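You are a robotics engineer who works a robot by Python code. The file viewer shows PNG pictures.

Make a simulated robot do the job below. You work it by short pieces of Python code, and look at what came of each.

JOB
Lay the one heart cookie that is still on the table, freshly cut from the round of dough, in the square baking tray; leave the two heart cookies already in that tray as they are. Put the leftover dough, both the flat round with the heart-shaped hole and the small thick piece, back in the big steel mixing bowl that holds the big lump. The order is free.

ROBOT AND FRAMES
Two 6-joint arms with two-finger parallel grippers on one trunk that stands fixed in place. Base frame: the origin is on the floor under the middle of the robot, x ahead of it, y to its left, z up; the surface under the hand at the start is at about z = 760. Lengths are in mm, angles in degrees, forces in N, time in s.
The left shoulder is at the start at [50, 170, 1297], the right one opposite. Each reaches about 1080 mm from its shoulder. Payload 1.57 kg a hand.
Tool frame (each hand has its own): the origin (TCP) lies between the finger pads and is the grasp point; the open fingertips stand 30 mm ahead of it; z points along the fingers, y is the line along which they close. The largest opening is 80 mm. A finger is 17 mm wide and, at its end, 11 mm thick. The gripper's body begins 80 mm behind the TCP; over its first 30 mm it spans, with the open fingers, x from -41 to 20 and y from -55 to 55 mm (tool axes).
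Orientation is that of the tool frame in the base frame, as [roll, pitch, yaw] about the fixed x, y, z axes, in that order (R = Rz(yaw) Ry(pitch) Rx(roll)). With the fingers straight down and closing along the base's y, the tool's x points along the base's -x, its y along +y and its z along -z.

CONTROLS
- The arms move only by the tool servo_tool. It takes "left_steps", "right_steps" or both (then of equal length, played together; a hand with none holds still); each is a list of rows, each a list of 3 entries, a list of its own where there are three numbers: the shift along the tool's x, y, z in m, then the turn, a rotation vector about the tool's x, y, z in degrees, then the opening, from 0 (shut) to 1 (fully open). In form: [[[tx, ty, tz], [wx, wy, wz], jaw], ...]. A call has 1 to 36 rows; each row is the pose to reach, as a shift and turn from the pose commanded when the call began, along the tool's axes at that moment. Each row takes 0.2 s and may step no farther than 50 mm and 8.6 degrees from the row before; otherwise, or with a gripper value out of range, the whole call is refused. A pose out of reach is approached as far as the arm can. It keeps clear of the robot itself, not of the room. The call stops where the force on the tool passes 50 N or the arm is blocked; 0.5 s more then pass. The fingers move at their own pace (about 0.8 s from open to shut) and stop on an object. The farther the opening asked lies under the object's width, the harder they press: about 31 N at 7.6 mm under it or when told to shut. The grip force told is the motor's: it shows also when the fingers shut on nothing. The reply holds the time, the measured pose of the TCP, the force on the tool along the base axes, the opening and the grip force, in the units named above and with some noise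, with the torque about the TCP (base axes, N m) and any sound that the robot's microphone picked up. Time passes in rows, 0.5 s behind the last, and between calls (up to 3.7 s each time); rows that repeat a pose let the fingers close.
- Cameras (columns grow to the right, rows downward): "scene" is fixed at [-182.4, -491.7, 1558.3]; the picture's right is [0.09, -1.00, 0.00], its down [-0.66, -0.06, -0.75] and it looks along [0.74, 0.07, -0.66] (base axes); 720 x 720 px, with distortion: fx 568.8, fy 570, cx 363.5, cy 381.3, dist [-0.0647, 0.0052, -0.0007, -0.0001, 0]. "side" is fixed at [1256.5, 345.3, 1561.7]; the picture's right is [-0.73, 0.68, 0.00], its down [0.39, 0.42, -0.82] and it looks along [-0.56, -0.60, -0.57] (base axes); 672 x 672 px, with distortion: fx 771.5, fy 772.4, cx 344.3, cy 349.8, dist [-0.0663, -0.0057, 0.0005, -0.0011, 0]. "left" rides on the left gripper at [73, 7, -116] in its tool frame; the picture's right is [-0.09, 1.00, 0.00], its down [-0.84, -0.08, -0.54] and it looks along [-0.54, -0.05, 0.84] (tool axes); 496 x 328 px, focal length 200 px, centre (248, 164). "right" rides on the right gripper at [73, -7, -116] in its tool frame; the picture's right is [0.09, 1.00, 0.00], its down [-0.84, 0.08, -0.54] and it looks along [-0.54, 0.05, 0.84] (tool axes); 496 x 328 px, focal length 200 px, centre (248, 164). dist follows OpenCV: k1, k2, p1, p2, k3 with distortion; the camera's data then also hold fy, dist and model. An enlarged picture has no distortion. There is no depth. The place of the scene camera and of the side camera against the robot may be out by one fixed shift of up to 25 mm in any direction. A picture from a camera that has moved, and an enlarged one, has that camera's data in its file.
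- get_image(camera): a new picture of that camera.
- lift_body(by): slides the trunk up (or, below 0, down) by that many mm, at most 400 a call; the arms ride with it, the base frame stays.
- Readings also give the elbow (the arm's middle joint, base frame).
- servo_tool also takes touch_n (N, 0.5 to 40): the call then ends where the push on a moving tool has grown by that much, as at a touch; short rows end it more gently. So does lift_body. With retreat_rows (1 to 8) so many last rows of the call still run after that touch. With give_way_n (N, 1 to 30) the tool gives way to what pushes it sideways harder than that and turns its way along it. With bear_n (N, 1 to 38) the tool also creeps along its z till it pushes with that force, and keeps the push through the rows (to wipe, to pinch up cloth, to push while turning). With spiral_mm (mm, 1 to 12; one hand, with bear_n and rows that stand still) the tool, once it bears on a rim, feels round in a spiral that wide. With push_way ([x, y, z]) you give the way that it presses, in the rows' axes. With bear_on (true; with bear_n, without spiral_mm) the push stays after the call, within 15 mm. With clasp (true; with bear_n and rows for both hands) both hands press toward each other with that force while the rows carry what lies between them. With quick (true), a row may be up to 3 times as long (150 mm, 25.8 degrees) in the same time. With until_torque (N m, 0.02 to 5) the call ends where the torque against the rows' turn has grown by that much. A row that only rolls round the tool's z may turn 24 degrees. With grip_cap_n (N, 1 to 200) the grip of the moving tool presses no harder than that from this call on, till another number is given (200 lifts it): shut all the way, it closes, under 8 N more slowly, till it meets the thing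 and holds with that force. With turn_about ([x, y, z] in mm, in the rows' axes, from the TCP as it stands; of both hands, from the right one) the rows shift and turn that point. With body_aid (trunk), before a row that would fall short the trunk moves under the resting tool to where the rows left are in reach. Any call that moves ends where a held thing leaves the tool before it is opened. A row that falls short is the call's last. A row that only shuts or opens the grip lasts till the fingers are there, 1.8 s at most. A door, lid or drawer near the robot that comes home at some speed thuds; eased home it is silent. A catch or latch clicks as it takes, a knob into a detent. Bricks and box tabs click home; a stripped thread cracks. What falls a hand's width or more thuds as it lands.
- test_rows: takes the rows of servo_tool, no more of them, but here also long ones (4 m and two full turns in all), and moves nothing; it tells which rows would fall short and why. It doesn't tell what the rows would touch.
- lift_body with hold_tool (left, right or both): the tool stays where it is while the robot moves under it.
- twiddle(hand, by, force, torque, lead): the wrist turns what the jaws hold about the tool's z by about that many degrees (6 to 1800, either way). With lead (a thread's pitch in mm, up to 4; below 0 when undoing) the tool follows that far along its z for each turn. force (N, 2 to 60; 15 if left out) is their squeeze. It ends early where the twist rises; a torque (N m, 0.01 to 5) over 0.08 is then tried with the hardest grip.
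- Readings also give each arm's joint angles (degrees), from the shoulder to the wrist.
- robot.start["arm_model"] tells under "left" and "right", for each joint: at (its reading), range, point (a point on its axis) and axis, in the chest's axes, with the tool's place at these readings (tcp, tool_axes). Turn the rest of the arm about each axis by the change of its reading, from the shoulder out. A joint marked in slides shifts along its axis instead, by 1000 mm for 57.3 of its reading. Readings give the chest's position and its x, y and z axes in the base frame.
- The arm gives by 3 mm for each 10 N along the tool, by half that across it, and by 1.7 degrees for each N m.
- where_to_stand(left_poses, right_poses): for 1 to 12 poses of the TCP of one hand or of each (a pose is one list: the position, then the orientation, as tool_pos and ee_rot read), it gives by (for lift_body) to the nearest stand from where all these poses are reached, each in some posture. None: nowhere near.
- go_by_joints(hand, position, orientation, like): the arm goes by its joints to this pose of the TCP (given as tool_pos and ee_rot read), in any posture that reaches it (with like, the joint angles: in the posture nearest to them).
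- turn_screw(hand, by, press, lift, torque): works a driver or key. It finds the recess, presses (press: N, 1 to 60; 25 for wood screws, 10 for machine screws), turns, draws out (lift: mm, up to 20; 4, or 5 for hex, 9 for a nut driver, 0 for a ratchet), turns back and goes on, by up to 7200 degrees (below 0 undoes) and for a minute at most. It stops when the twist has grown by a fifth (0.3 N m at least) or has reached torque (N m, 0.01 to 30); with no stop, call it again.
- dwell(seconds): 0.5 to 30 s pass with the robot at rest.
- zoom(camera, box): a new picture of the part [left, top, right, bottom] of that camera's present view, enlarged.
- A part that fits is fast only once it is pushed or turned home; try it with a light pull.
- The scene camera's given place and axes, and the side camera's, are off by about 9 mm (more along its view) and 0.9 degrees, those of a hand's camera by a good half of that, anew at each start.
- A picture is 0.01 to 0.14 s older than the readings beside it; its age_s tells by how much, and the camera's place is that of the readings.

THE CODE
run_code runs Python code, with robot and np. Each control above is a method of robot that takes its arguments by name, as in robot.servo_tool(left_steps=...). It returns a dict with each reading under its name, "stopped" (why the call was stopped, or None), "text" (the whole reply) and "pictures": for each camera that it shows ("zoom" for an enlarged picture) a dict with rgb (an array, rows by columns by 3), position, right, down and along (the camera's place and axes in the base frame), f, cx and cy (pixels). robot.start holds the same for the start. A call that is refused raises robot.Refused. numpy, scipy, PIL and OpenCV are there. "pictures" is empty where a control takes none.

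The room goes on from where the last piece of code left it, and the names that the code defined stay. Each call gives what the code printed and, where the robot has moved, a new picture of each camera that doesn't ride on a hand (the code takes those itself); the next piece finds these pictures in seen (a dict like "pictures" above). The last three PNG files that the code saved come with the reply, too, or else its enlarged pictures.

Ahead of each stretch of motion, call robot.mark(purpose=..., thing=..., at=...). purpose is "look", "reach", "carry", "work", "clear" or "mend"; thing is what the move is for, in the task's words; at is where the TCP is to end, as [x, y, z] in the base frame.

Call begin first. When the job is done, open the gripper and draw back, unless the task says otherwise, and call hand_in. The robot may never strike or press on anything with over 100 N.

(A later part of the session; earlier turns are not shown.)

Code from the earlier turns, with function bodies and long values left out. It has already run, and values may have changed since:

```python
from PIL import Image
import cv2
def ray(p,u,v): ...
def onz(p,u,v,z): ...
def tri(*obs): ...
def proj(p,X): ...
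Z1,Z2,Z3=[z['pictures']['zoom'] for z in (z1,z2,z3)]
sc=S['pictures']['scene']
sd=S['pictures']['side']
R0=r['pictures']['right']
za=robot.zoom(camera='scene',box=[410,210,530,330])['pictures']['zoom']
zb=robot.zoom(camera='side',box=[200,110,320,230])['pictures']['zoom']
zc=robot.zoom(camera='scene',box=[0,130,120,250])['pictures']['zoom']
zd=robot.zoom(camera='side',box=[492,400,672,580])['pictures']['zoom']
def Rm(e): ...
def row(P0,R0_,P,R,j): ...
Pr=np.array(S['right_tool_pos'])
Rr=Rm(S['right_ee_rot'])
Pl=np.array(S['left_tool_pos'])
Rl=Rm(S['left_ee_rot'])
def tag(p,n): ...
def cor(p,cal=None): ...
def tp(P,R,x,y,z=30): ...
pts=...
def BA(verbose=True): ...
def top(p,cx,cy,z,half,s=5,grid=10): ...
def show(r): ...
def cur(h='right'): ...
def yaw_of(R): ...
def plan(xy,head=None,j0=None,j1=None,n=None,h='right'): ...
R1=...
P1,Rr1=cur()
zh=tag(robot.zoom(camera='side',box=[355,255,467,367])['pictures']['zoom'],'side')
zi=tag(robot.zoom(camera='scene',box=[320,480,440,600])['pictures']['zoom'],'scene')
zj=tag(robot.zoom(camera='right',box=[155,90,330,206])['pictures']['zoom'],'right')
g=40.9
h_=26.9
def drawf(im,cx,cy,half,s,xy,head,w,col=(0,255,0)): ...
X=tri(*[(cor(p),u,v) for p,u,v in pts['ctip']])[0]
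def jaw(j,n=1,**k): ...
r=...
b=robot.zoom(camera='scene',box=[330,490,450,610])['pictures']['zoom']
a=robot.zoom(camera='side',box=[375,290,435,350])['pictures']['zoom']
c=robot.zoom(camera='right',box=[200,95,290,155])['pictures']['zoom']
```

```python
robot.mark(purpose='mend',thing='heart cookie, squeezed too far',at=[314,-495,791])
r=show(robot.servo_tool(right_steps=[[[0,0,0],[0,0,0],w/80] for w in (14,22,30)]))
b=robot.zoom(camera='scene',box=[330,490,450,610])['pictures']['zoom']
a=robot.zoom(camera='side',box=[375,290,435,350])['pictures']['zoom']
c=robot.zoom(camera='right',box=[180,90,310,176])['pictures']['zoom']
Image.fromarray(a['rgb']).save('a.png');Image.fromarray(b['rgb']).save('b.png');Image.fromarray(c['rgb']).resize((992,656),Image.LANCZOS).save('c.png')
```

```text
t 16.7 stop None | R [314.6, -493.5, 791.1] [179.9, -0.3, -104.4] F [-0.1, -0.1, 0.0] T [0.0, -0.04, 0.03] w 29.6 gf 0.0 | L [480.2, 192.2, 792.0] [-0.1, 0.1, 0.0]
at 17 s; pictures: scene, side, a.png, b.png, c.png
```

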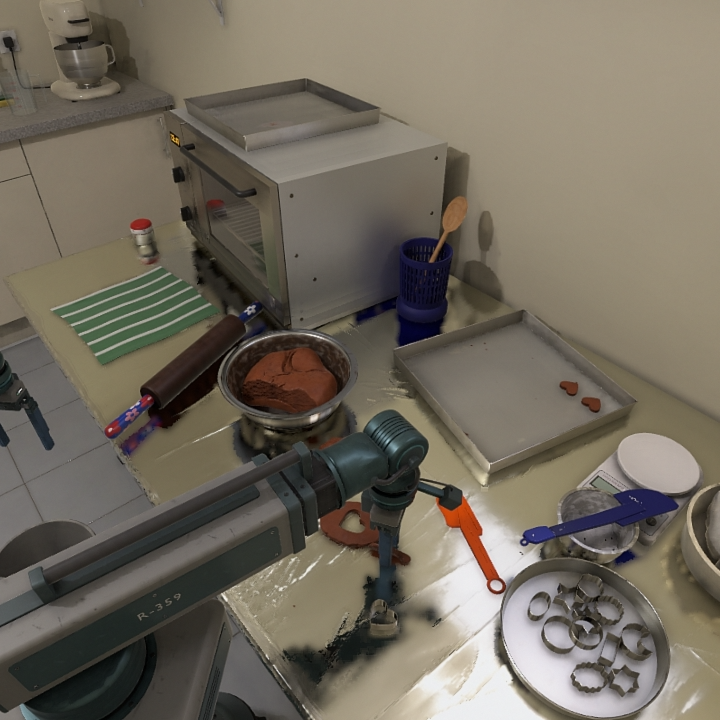

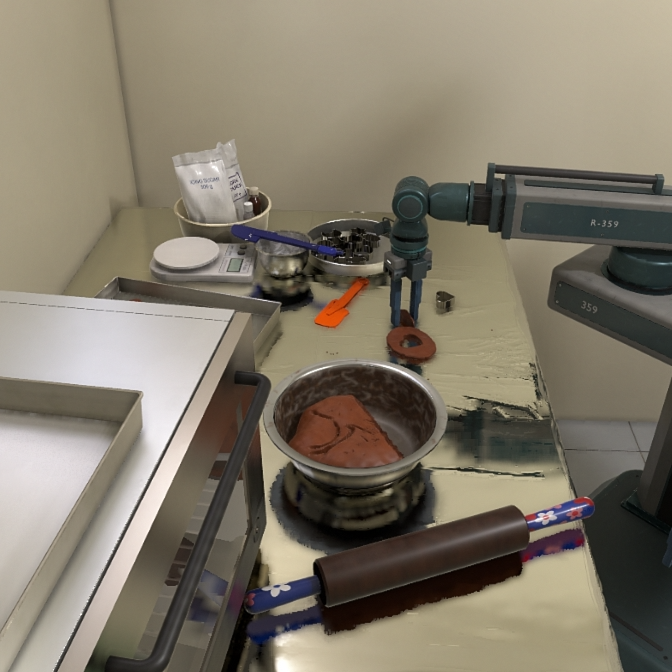

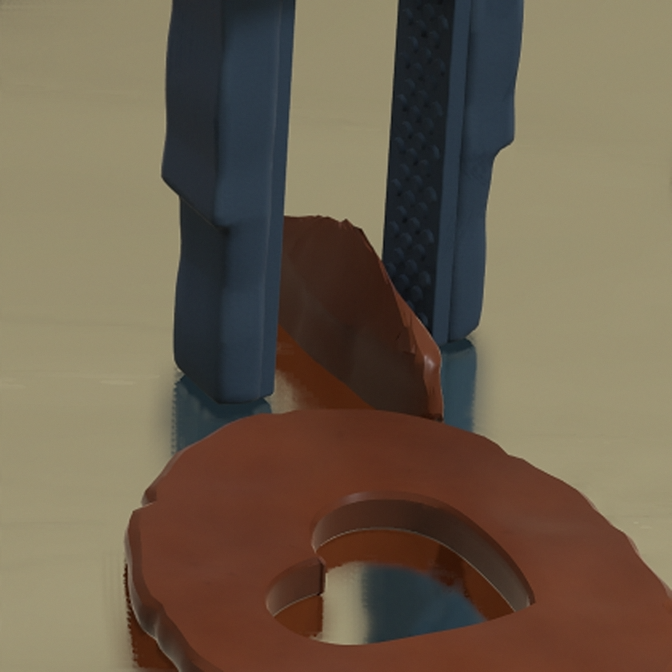

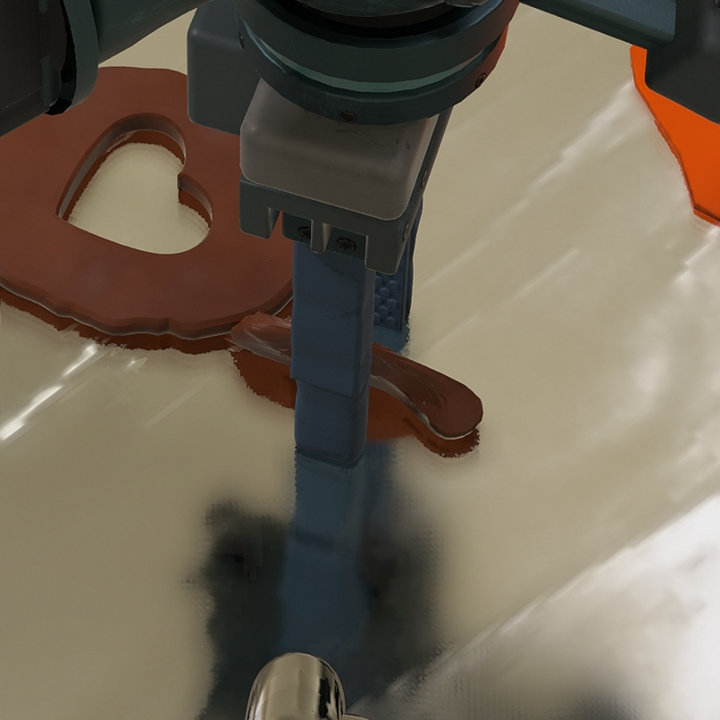

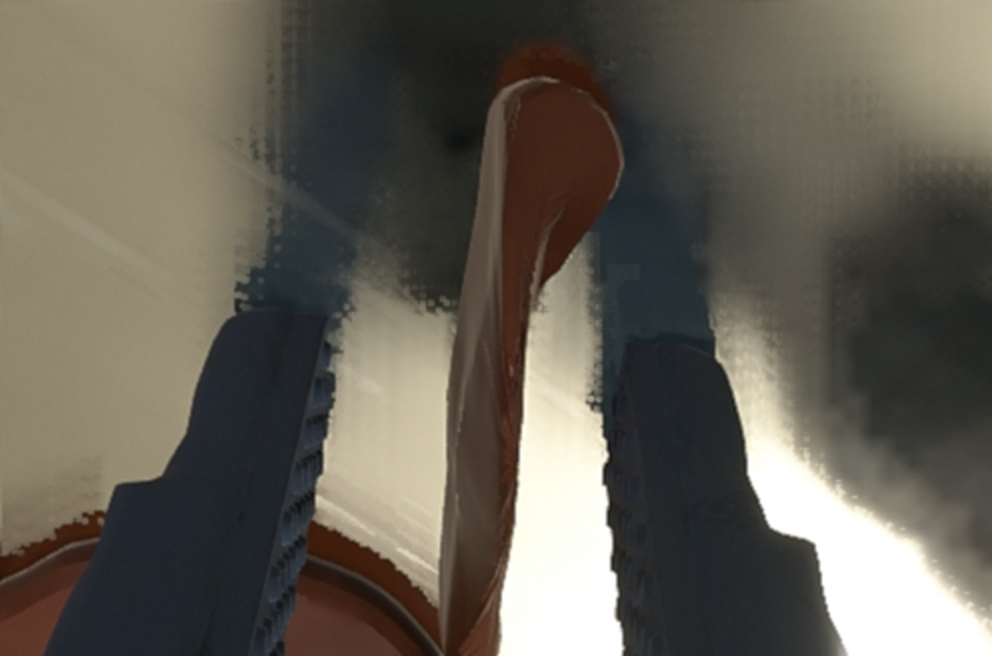

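```python
import time
robot.mark(purpose='reach',thing='flat round of dough with the heart-shaped hole',at=[392,-436.3,791])
show(robot.lift_body(by=28))
show(robot.servo_tool(right_steps=plan([392,-436.3],166,30/80,48/80,5)))
def Zm(cam,box): return tag(robot.zoom(camera=cam,box=box)['pictures']['zoom'],cam)
b=Zm('scene',[310,480,430,600]);a=Zm('side',[355,265,467,377]);c=Zm('right',[150,50,390,209])
P,R=cur()
Image.fromarray(np.hstack([drawf(top(p,355,-460,766.5,85),355,-460,85,5,P,yaw_of(R),48) for p in (c,b)])).save('t1.png')
Image.fromarray(a['rgb']).save('a.png');Image.fromarray(b['rgb']).save('b.png')
```

```text
t 17.7 stop None | R [315.3, -494.5, 819.4] [179.9, -0.3, -104.4] F [0.5, 0.1, 0.9] T [0.0, -0.01, -0.01] w 29.6 gf 0.0 | L [478.0, 192.5, 818.3] [0.3, 0.3, 0.5]
t 19.6 stop None | R [390.6, -437.0, 818.3] [179.9, 0.0, -103.6] F [0.3, 1.0, 0.7] T [0.0, 0.01, 0.02] w 49.0 gf 0.0 | L [478.0, 192.7, 818.2] [0.2, -0.3, 0.4]
at 20 s; pictures: scene, side, t1.png, a.png, b.png
```

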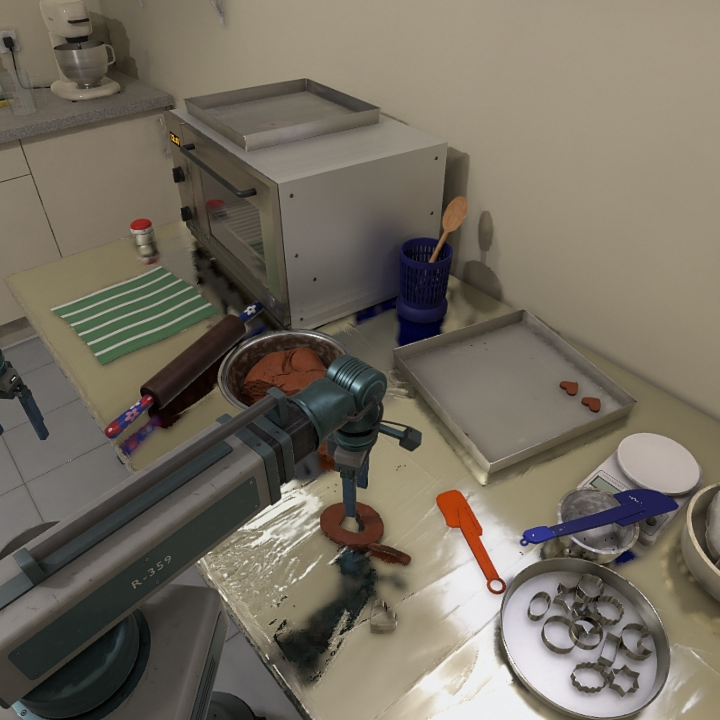

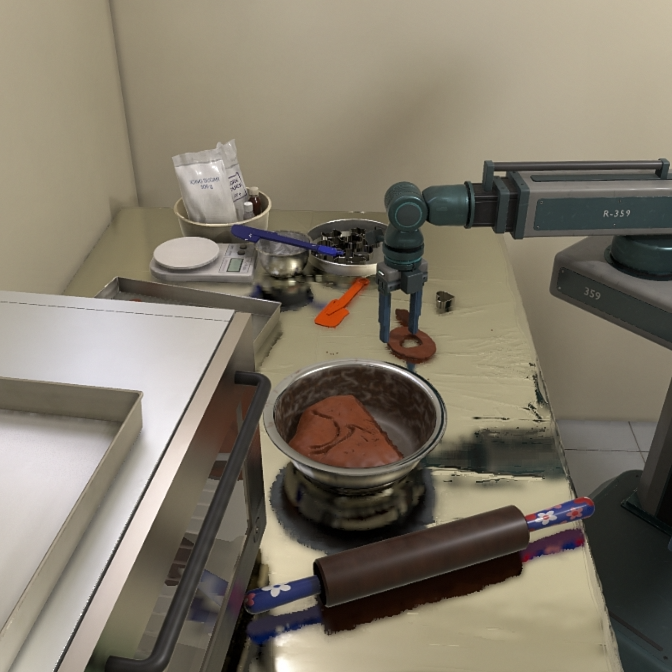

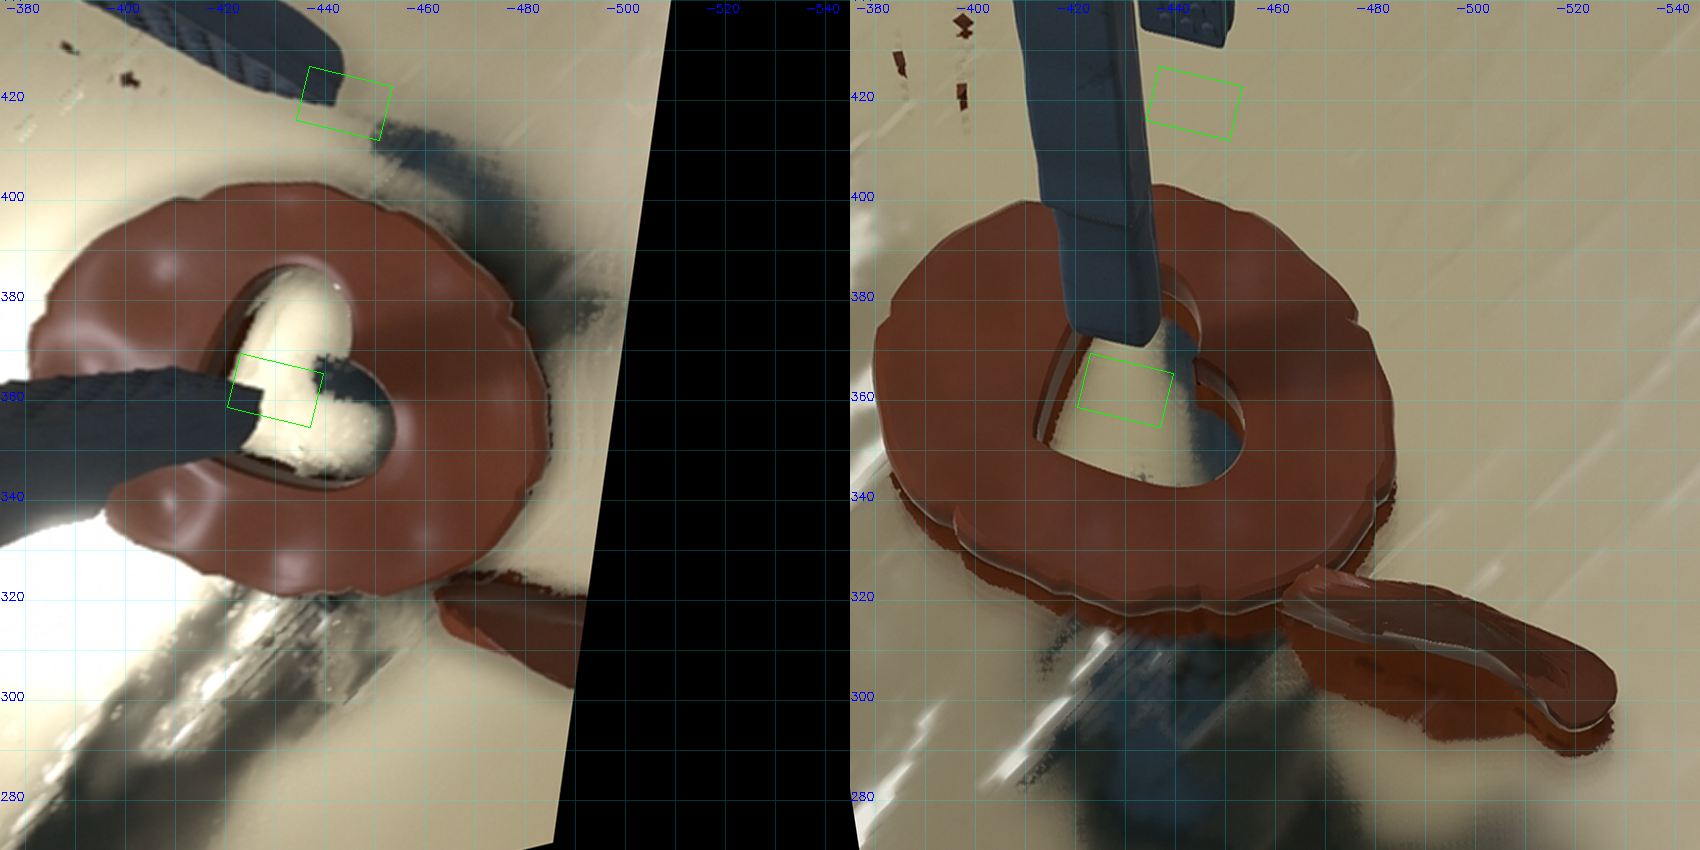

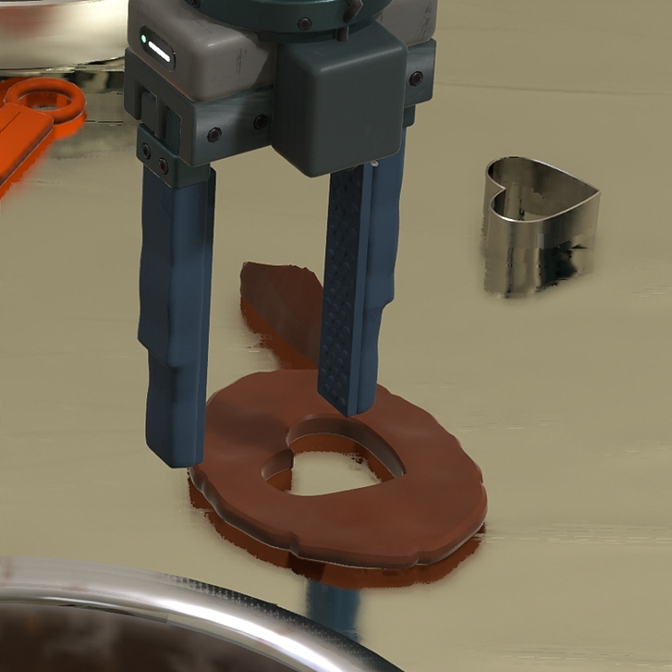

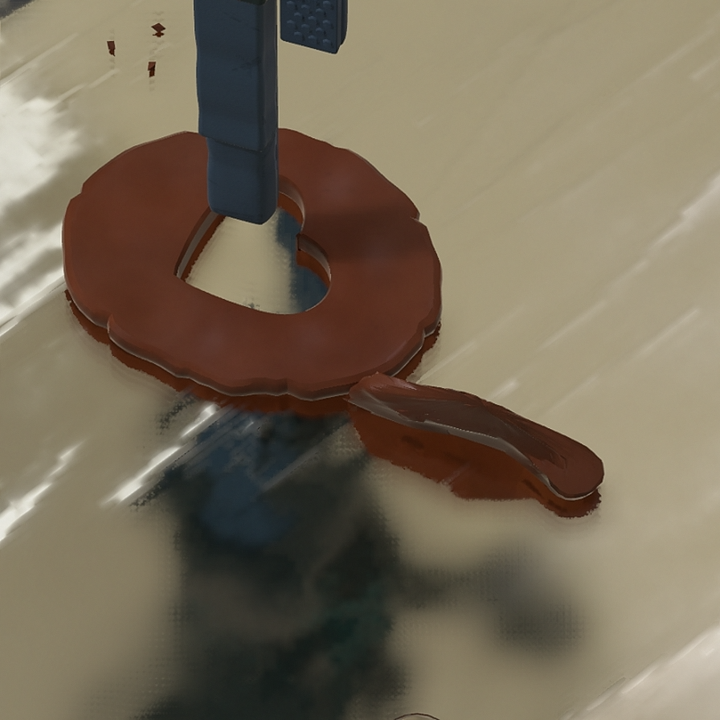

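```python
r=show(robot.lift_body(by=-27.7,touch_n=4))
def jaws(ws,**k): return show(robot.servo_tool(right_steps=[[[0,0,0],[0,0,0],w/80] for w in ws],**k))
def look(sb,db,hb=[150,70,370,216]):
    global A_,B_,C_
    B_=Zm('scene',sb);A_=Zm('side',db);C_=Zm('right',hb)
    Image.fromarray(A_['rgb']).save('a.png');Image.fromarray(B_['rgb']).save('b.png');Image.fromarray(C_['rgb']).resize((992,656),Image.LANCZOS).save('c.png')
def lookat(X,hs=60,hd=56,hb=[150,70,370,216]):
    u=proj(cor(sc),np.array(X,float));v=proj(cor(sd),np.array(X,float))
    look([int(u[0]-hs),int(u[1]-hs),int(u[0]+hs),int(u[1]+hs)],[int(v[0]-hd),int(v[1]-hd),int(v[0]+hd),int(v[1]+hd)],hb)
if r['stopped'] is None:
    jaws([32,20,13])
lookat([370,-435,775])
```

```text
t 21.9 stop None | R [390.8, -436.9, 790.3] [179.9, 0.0, -103.6] F [0.5, 0.0, 0.4] T [0.0, -0.01, -0.04] w 49.0 gf 0.0 | L [479.8, 190.7, 790.2] [0.1, -0.9, 0.2]
t 24.9 stop None | R [390.4, -436.6, 790.4] [179.9, 0.2, -103.7] F [-0.4, -0.5, -0.2] T [-0.02, 0.01, 0.0] w 13.6 gf 0.4 | L [479.8, 190.6, 790.3] [0.7, -1.3, -0.2]
at 25 s; pictures: scene, side, a.png, b.png, c.png
```

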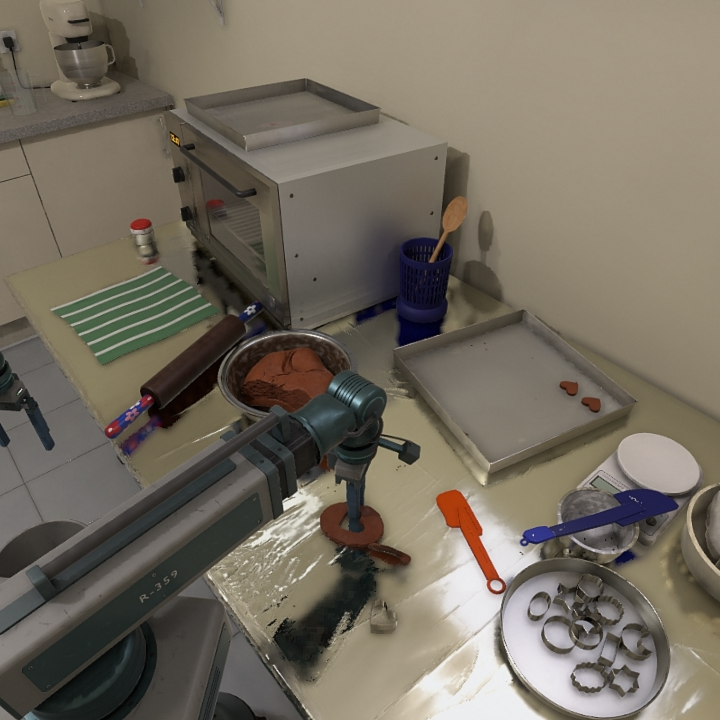

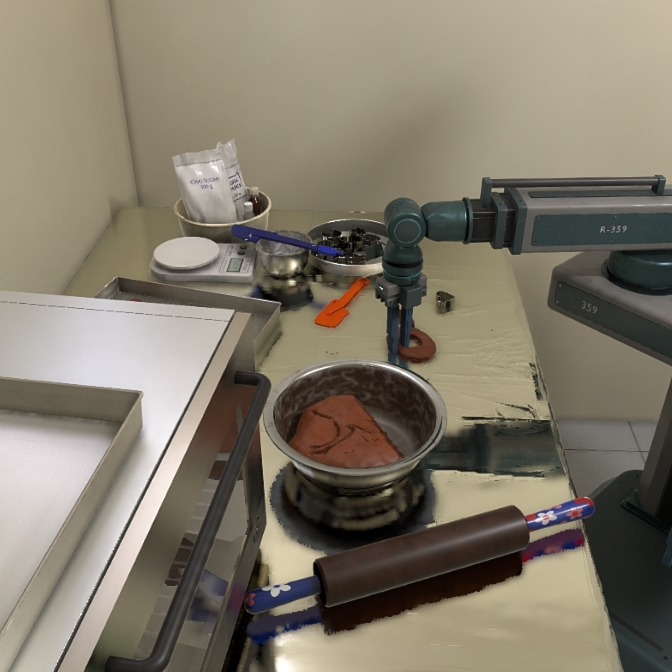

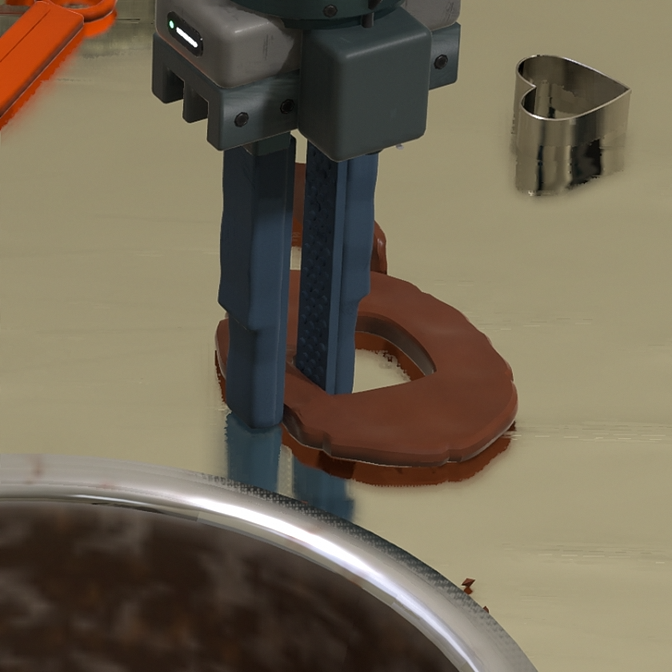

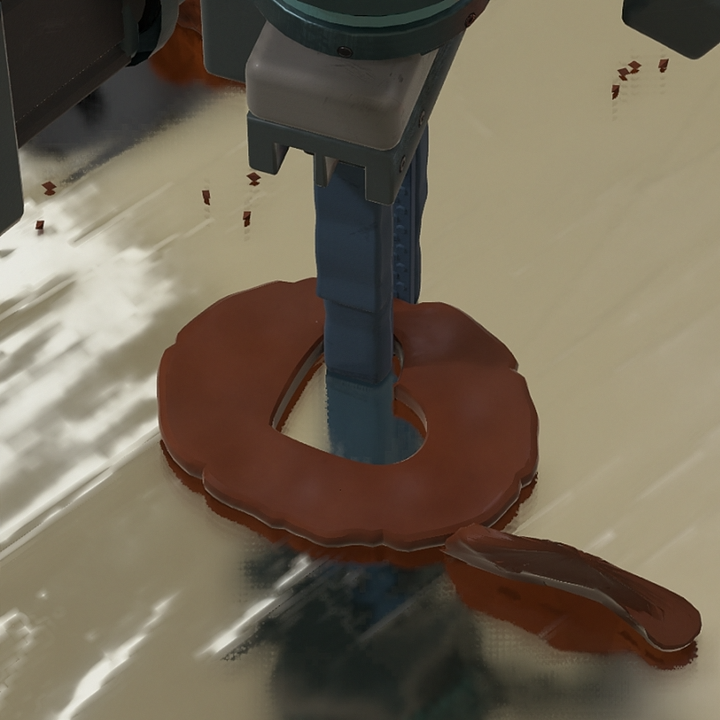

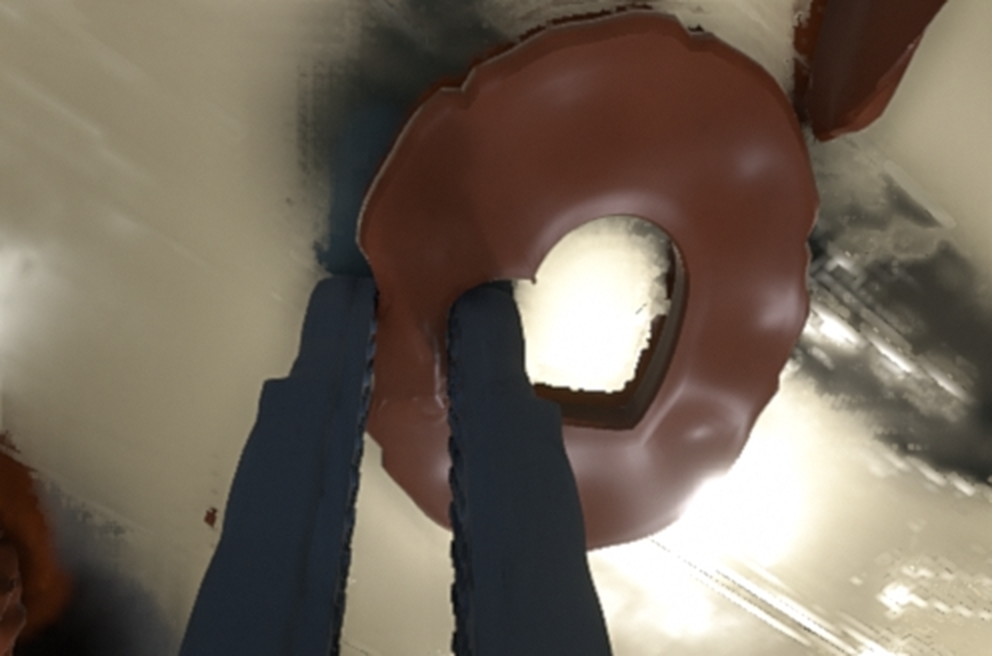

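```python
jaws([8])
robot.mark(purpose='carry',thing='flat round of dough, to the steel mixing bowl',at=[640,-285,880])
r=show(robot.lift_body(by=45));print(r['text'][-300:])
lookat([370,-435,790])
```

```text
t 26.4 stop None | R [391.7, -436.6, 790.7] [180.0, -0.1, -103.7] F [0.8, -0.3, 0.2] T [0.0, -0.01, 0.02] w 7.5 gf 0.1 | L [479.8, 190.6, 790.3] [-0.1, 0.1, 0.1]
t 27.6 stop None | R [390.6, -437.3, 836.0] [179.9, -0.1, -103.7] F [-0.6, 0.1, 0.0] T [0.0, 0.03, 0.0] w 7.5 gf 0.4 | L [478.5, 190.8, 836.2] [-0.4, -0.2, -0.2]
t_grip_width: 7.5
right_grip_force: 0.4
right_joint angles: [38.0, 0.0, 0.6, 1.3, -0.1, -90.1, -114.4]
right_elbow: [312.9, -375.1, 1059.3]
trunk travel left (down, up): [-562.0, 408.0]
chest position: [-0.3, -0.1, 1056.5]
chest axes: [[1.0, 0.0, -0.0008], [0.0, 1.0, 0.0004], [0.0008, -0.0004, 1.0]]
at 28 s; pictures: scene, side, a.png, b.png, c.png
```

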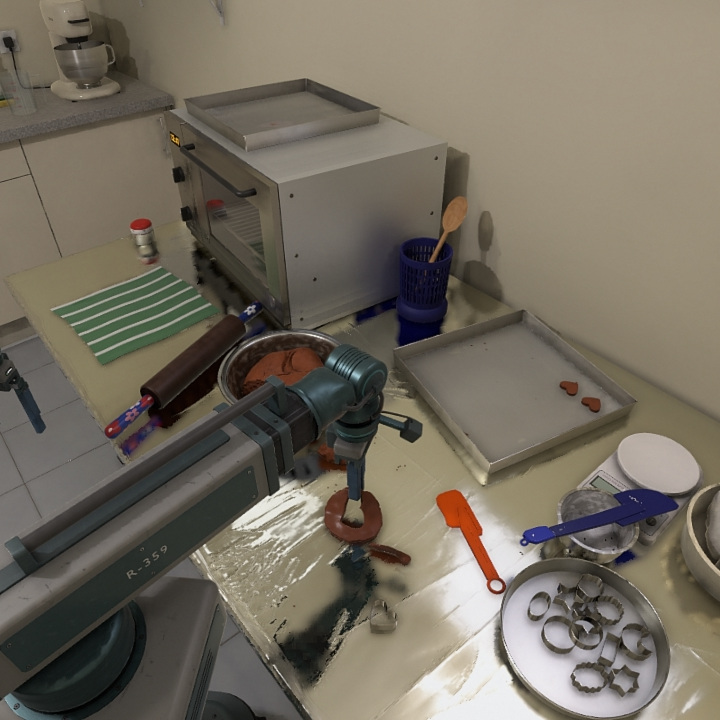

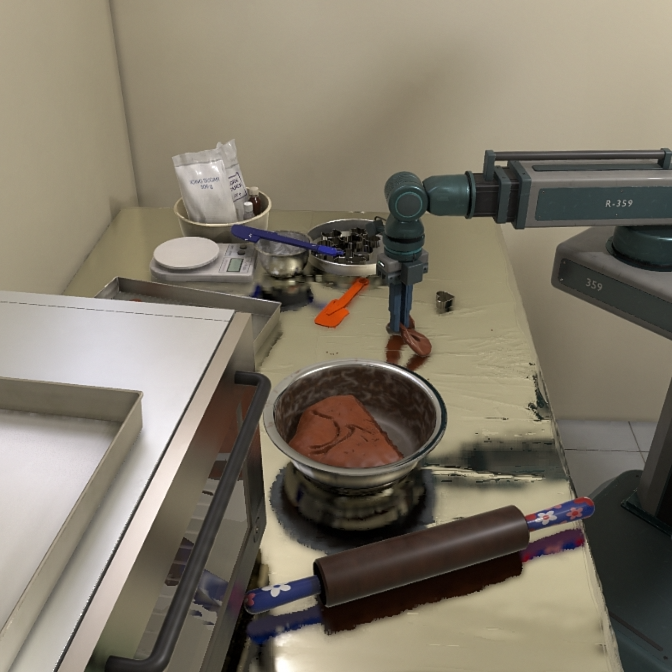

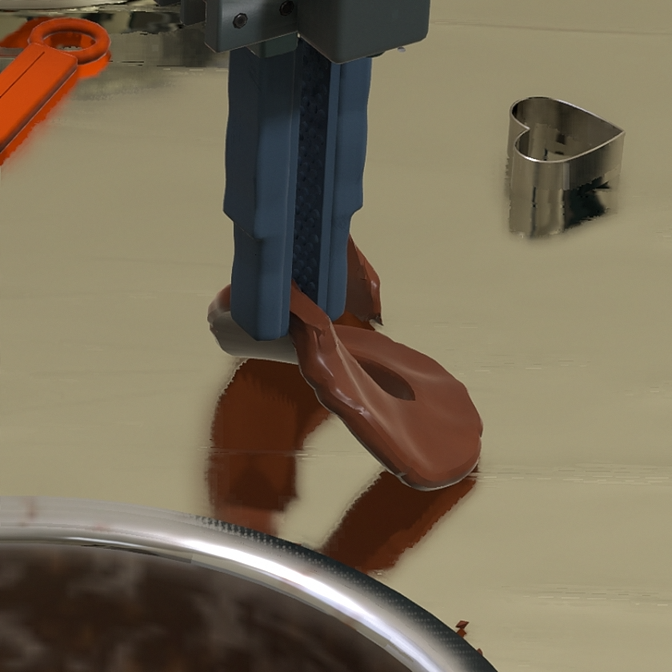

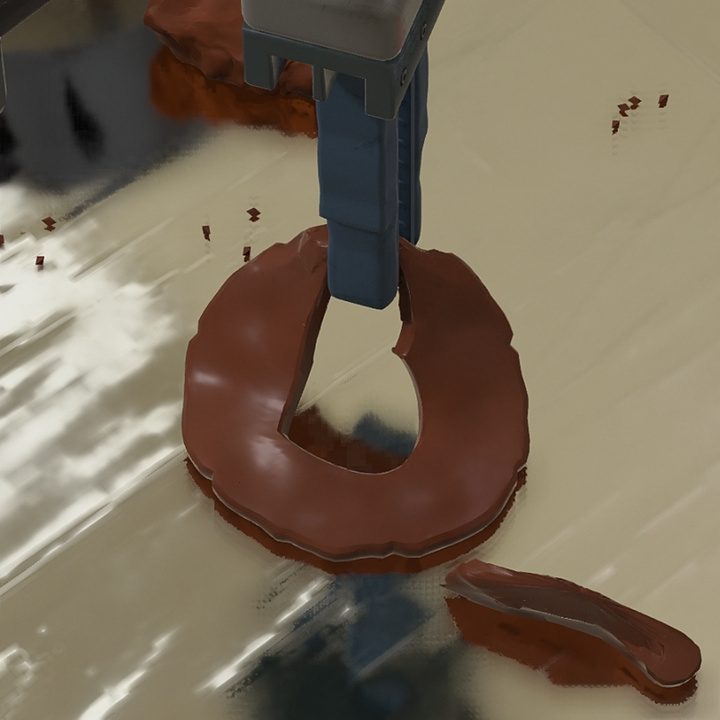

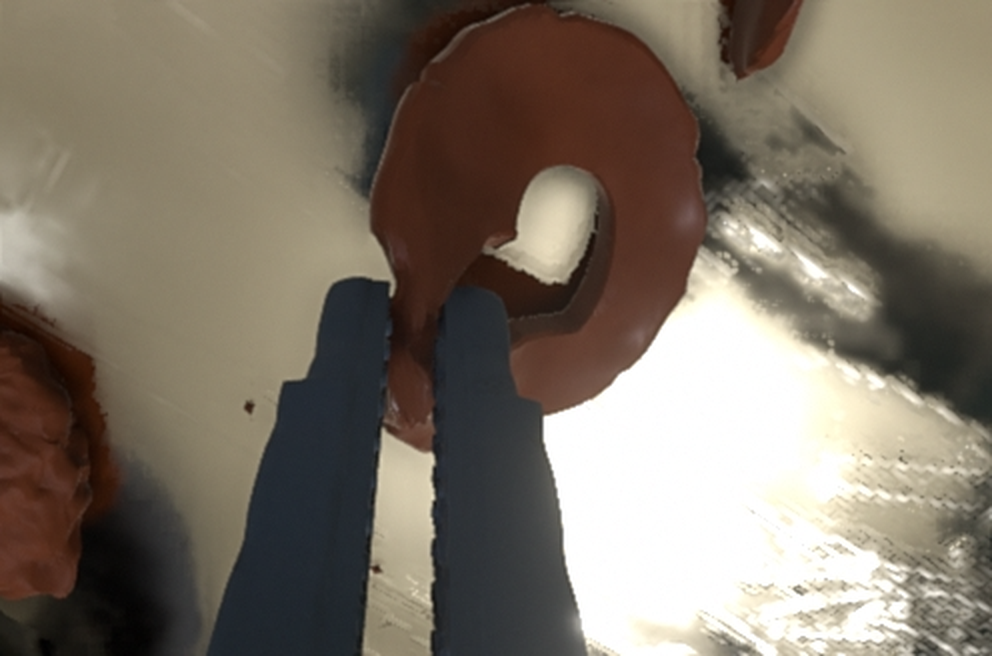

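```python
r=show(robot.lift_body(by=55))
lookat([385,-435,820])
```

```text
t 28.8 stop None | R [391.6, -435.8, 892.2] [179.9, -0.1, -103.7] F [0.0, 0.4, 0.5] T [0.02, -0.03, -0.01] w 7.4 gf 0.3 | L [479.6, 191.1, 891.9] [0.1, 0.3, 0.0]
at 29 s; pictures: scene, side, a.png, b.png, c.png
```

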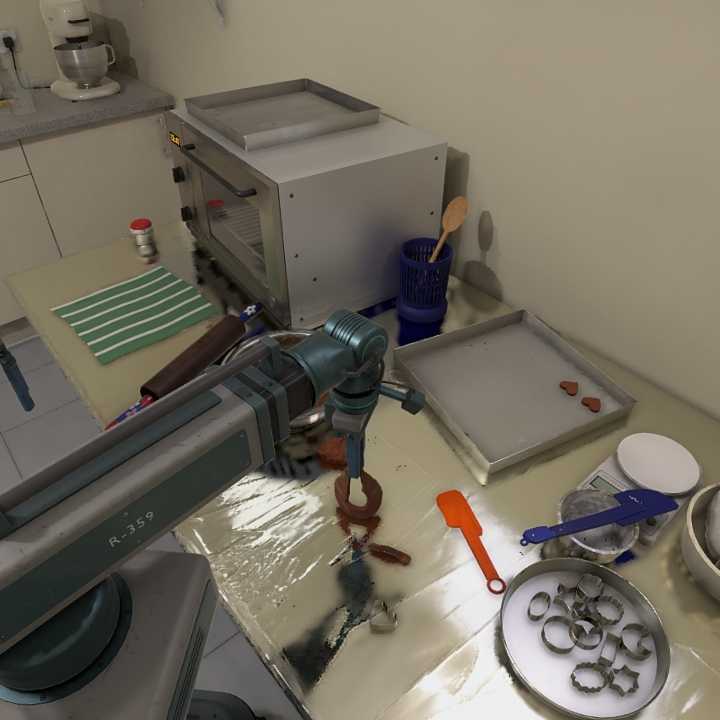

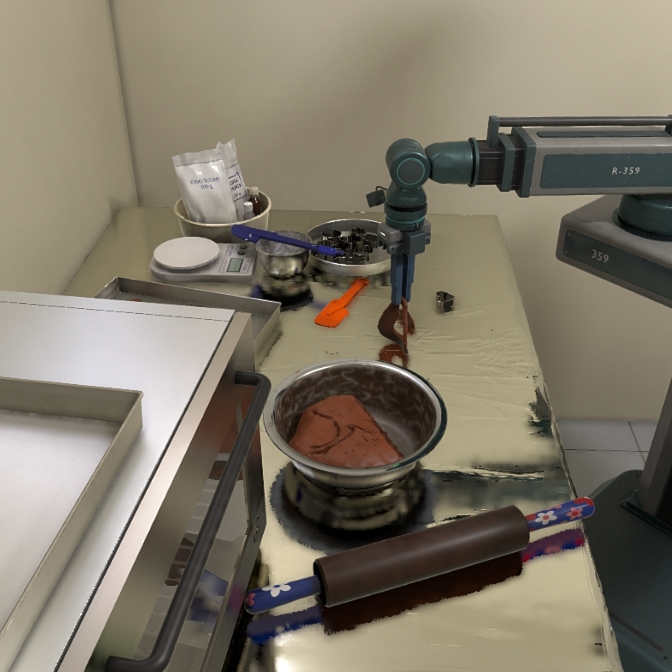

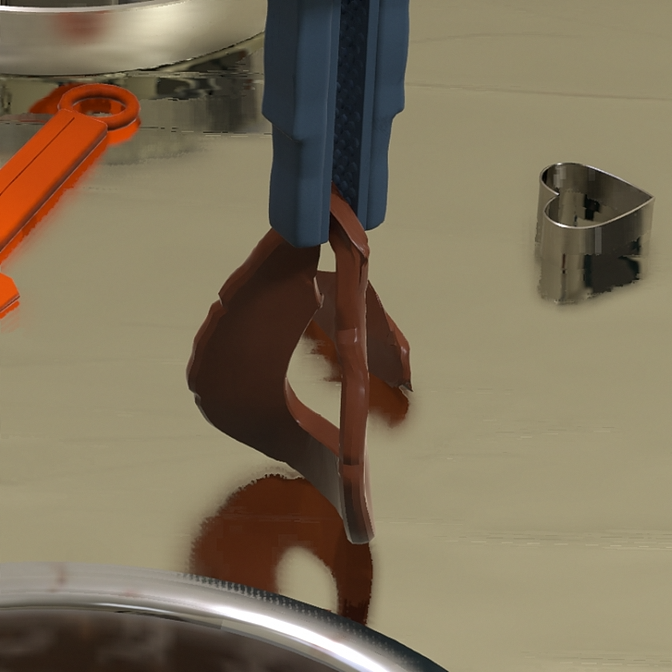

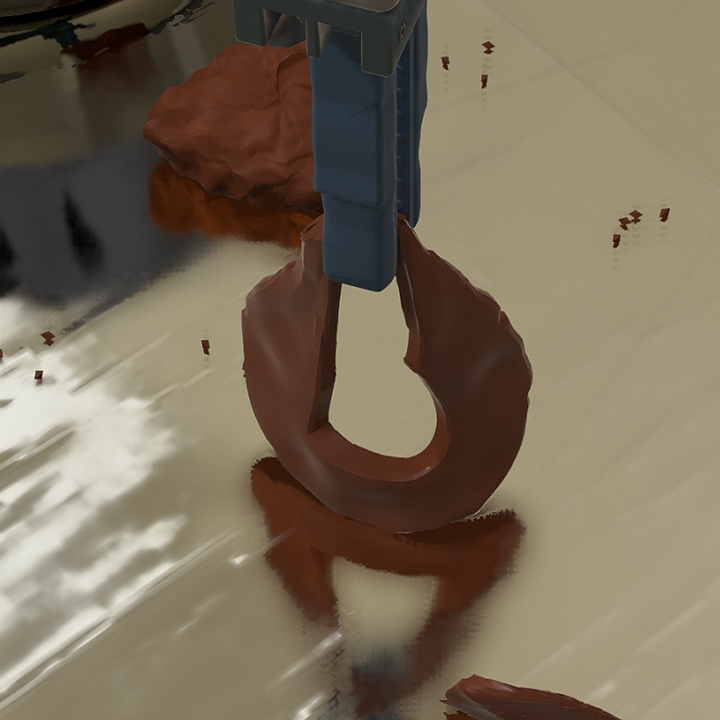

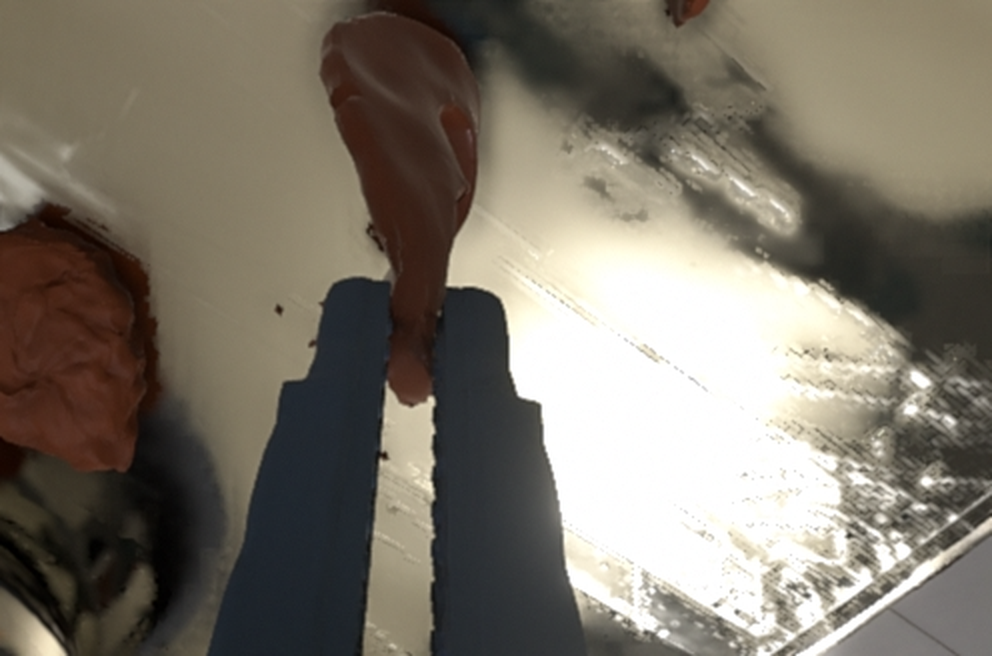

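```python
robot.mark(purpose='carry',thing='flat round of dough, to the steel mixing bowl',at=[583,-271,850])
r=show(robot.lift_body(by=115))
if r['stopped'] is None:
    r=show(robot.servo_tool(right_steps=plan([583,-271],None,8/80,8/80,9)))
P,R=cur()
lookat(P-[0,0,110],90,120,[100,30,400,228])
```

```text
t 31.0 stop None | R [391.2, -436.3, 1006.8] [179.9, -0.1, -103.7] F [0.3, -0.2, 0.0] T [0.01, 0.03, 0.02] w 8.0 gf 0.1 | L [479.2, 190.0, 1006.4] [0.1, -0.6, -0.4]
t 32.9 stop None | R [549.6, -299.2, 1006.8] [179.8, -0.2, -103.7] F [-1.0, 0.3, -0.1] T [0.0, -0.02, 0.02] w 8.0 gf 0.1 | L [479.3, 190.0, 1006.4] [0.3, 0.1, -0.4]
at 33 s; pictures: scene, side, a.png, b.png, c.png
```

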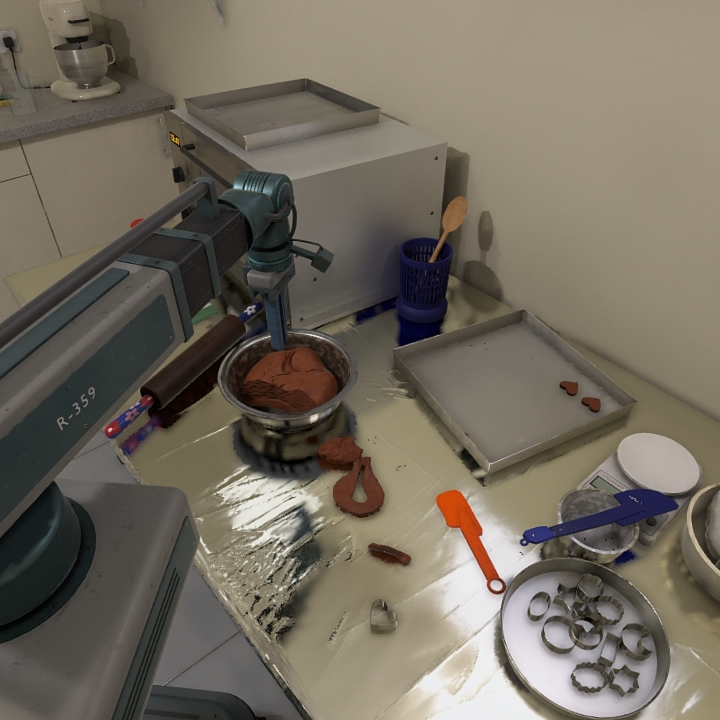

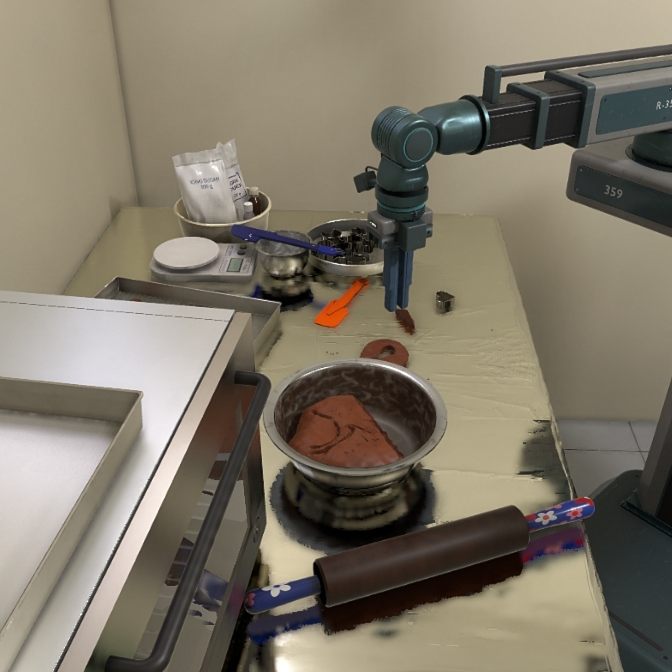

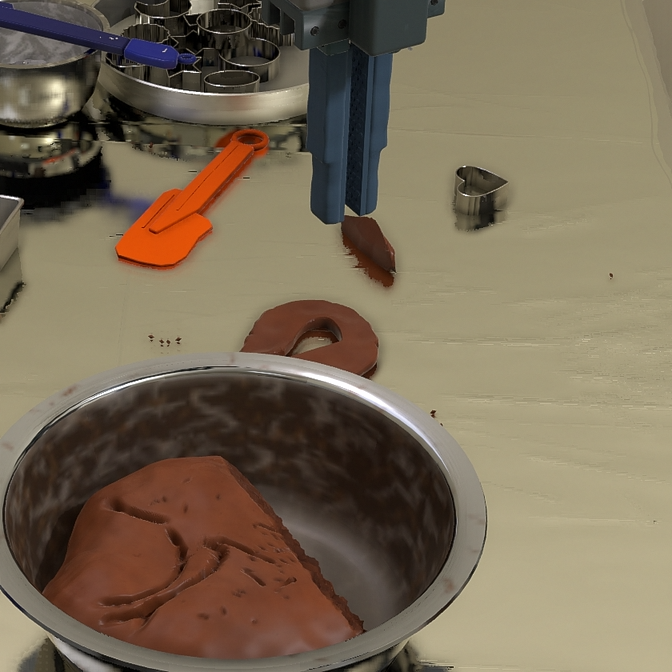

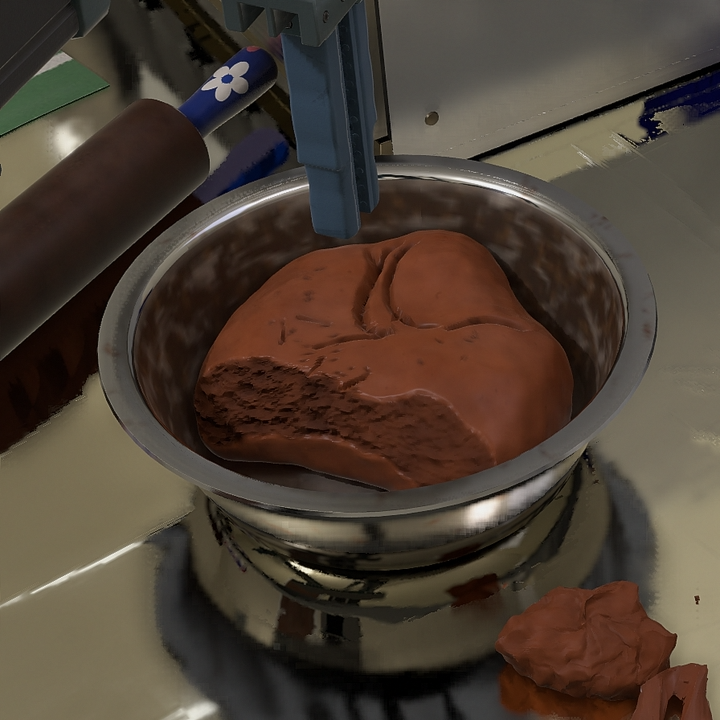

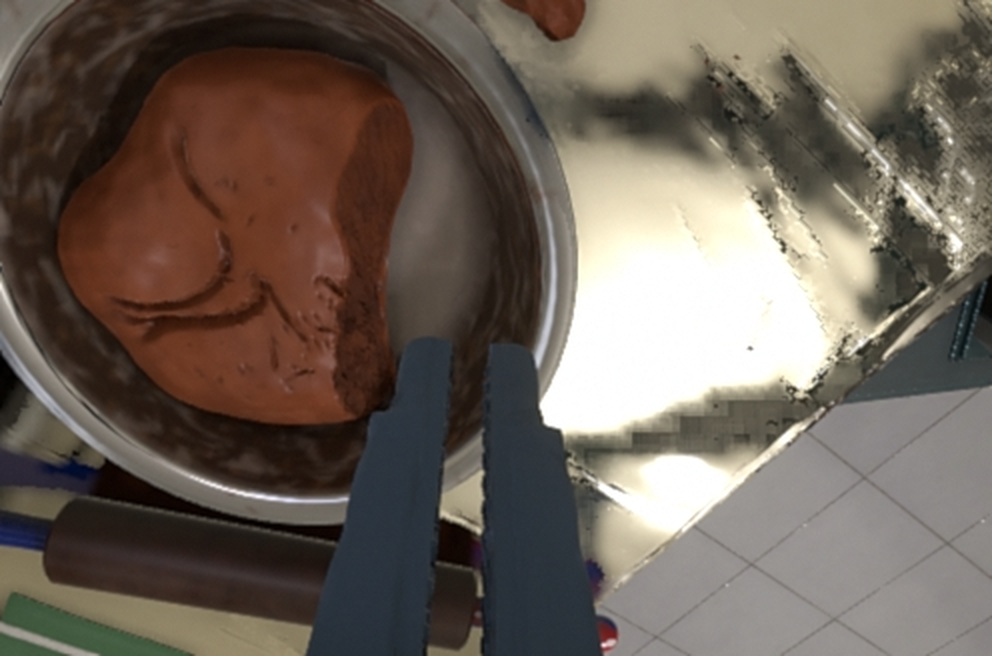

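```python
print(r['text'])
Cb=C_
lookat([440,-435,765],60,56,[150,0,400,165])
Image.fromarray(np.hstack([top(B_,450,-430,767,95,4),top(Cb,620,-285,765,152,2.5,20)])).save('c.png')
```

```text
time_s: 32.9
left_tool_pos: [479.3, 190.0, 1006.4]
left_ee_rot: [179.9, -0.1, -180.0]
left_wrist_force: [0.3, 0.1, -0.4]
left_wrist_torque: [-0.02, 0.03, 0.01]
left_grip_width: 80.2
left_grip_force: 0.1
left_joint angles: [2.8, 0.0, 0.1, 1.5, -0.1, -90.0, -2.7]
left_elbow: [379.7, 184.7, 1225.0]
right_tool_pos: [549.6, -299.2, 1006.8]
right_ee_rot: [179.8, -0.2, -103.7]
right_wrist_force: [-1.0, 0.3, -0.1]
right_wrist_torque: [0.0, -0.02, 0.02]
right_grip_width: 8.0
right_grip_force: 0.1
right_joint angles: [14.4, 0.0, 3.0, 3.6, -0.2, -90.2, -90.7]
right_elbow: [453.4, -276.1, 1226.6]
right hand out of reach, approached as far as the arm can: row 7 (row 7: the arm can't take that pose from this posture; short by 11.0 mm and 0.0 degrees)
right joints allow a turn about the tool's z of: [260.0, -80.0]
trunk travel left (down, up): [-732.0, 238.0]
chest position: [1.3, -0.1, 1227.5]
chest axes: [[1.0, 0.0, -0.0009], [0.0, 1.0, 0.0002], [0.0009, -0.0002, 1.0]]
at 33 s; pictures: a.png, b.png, c.png
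```

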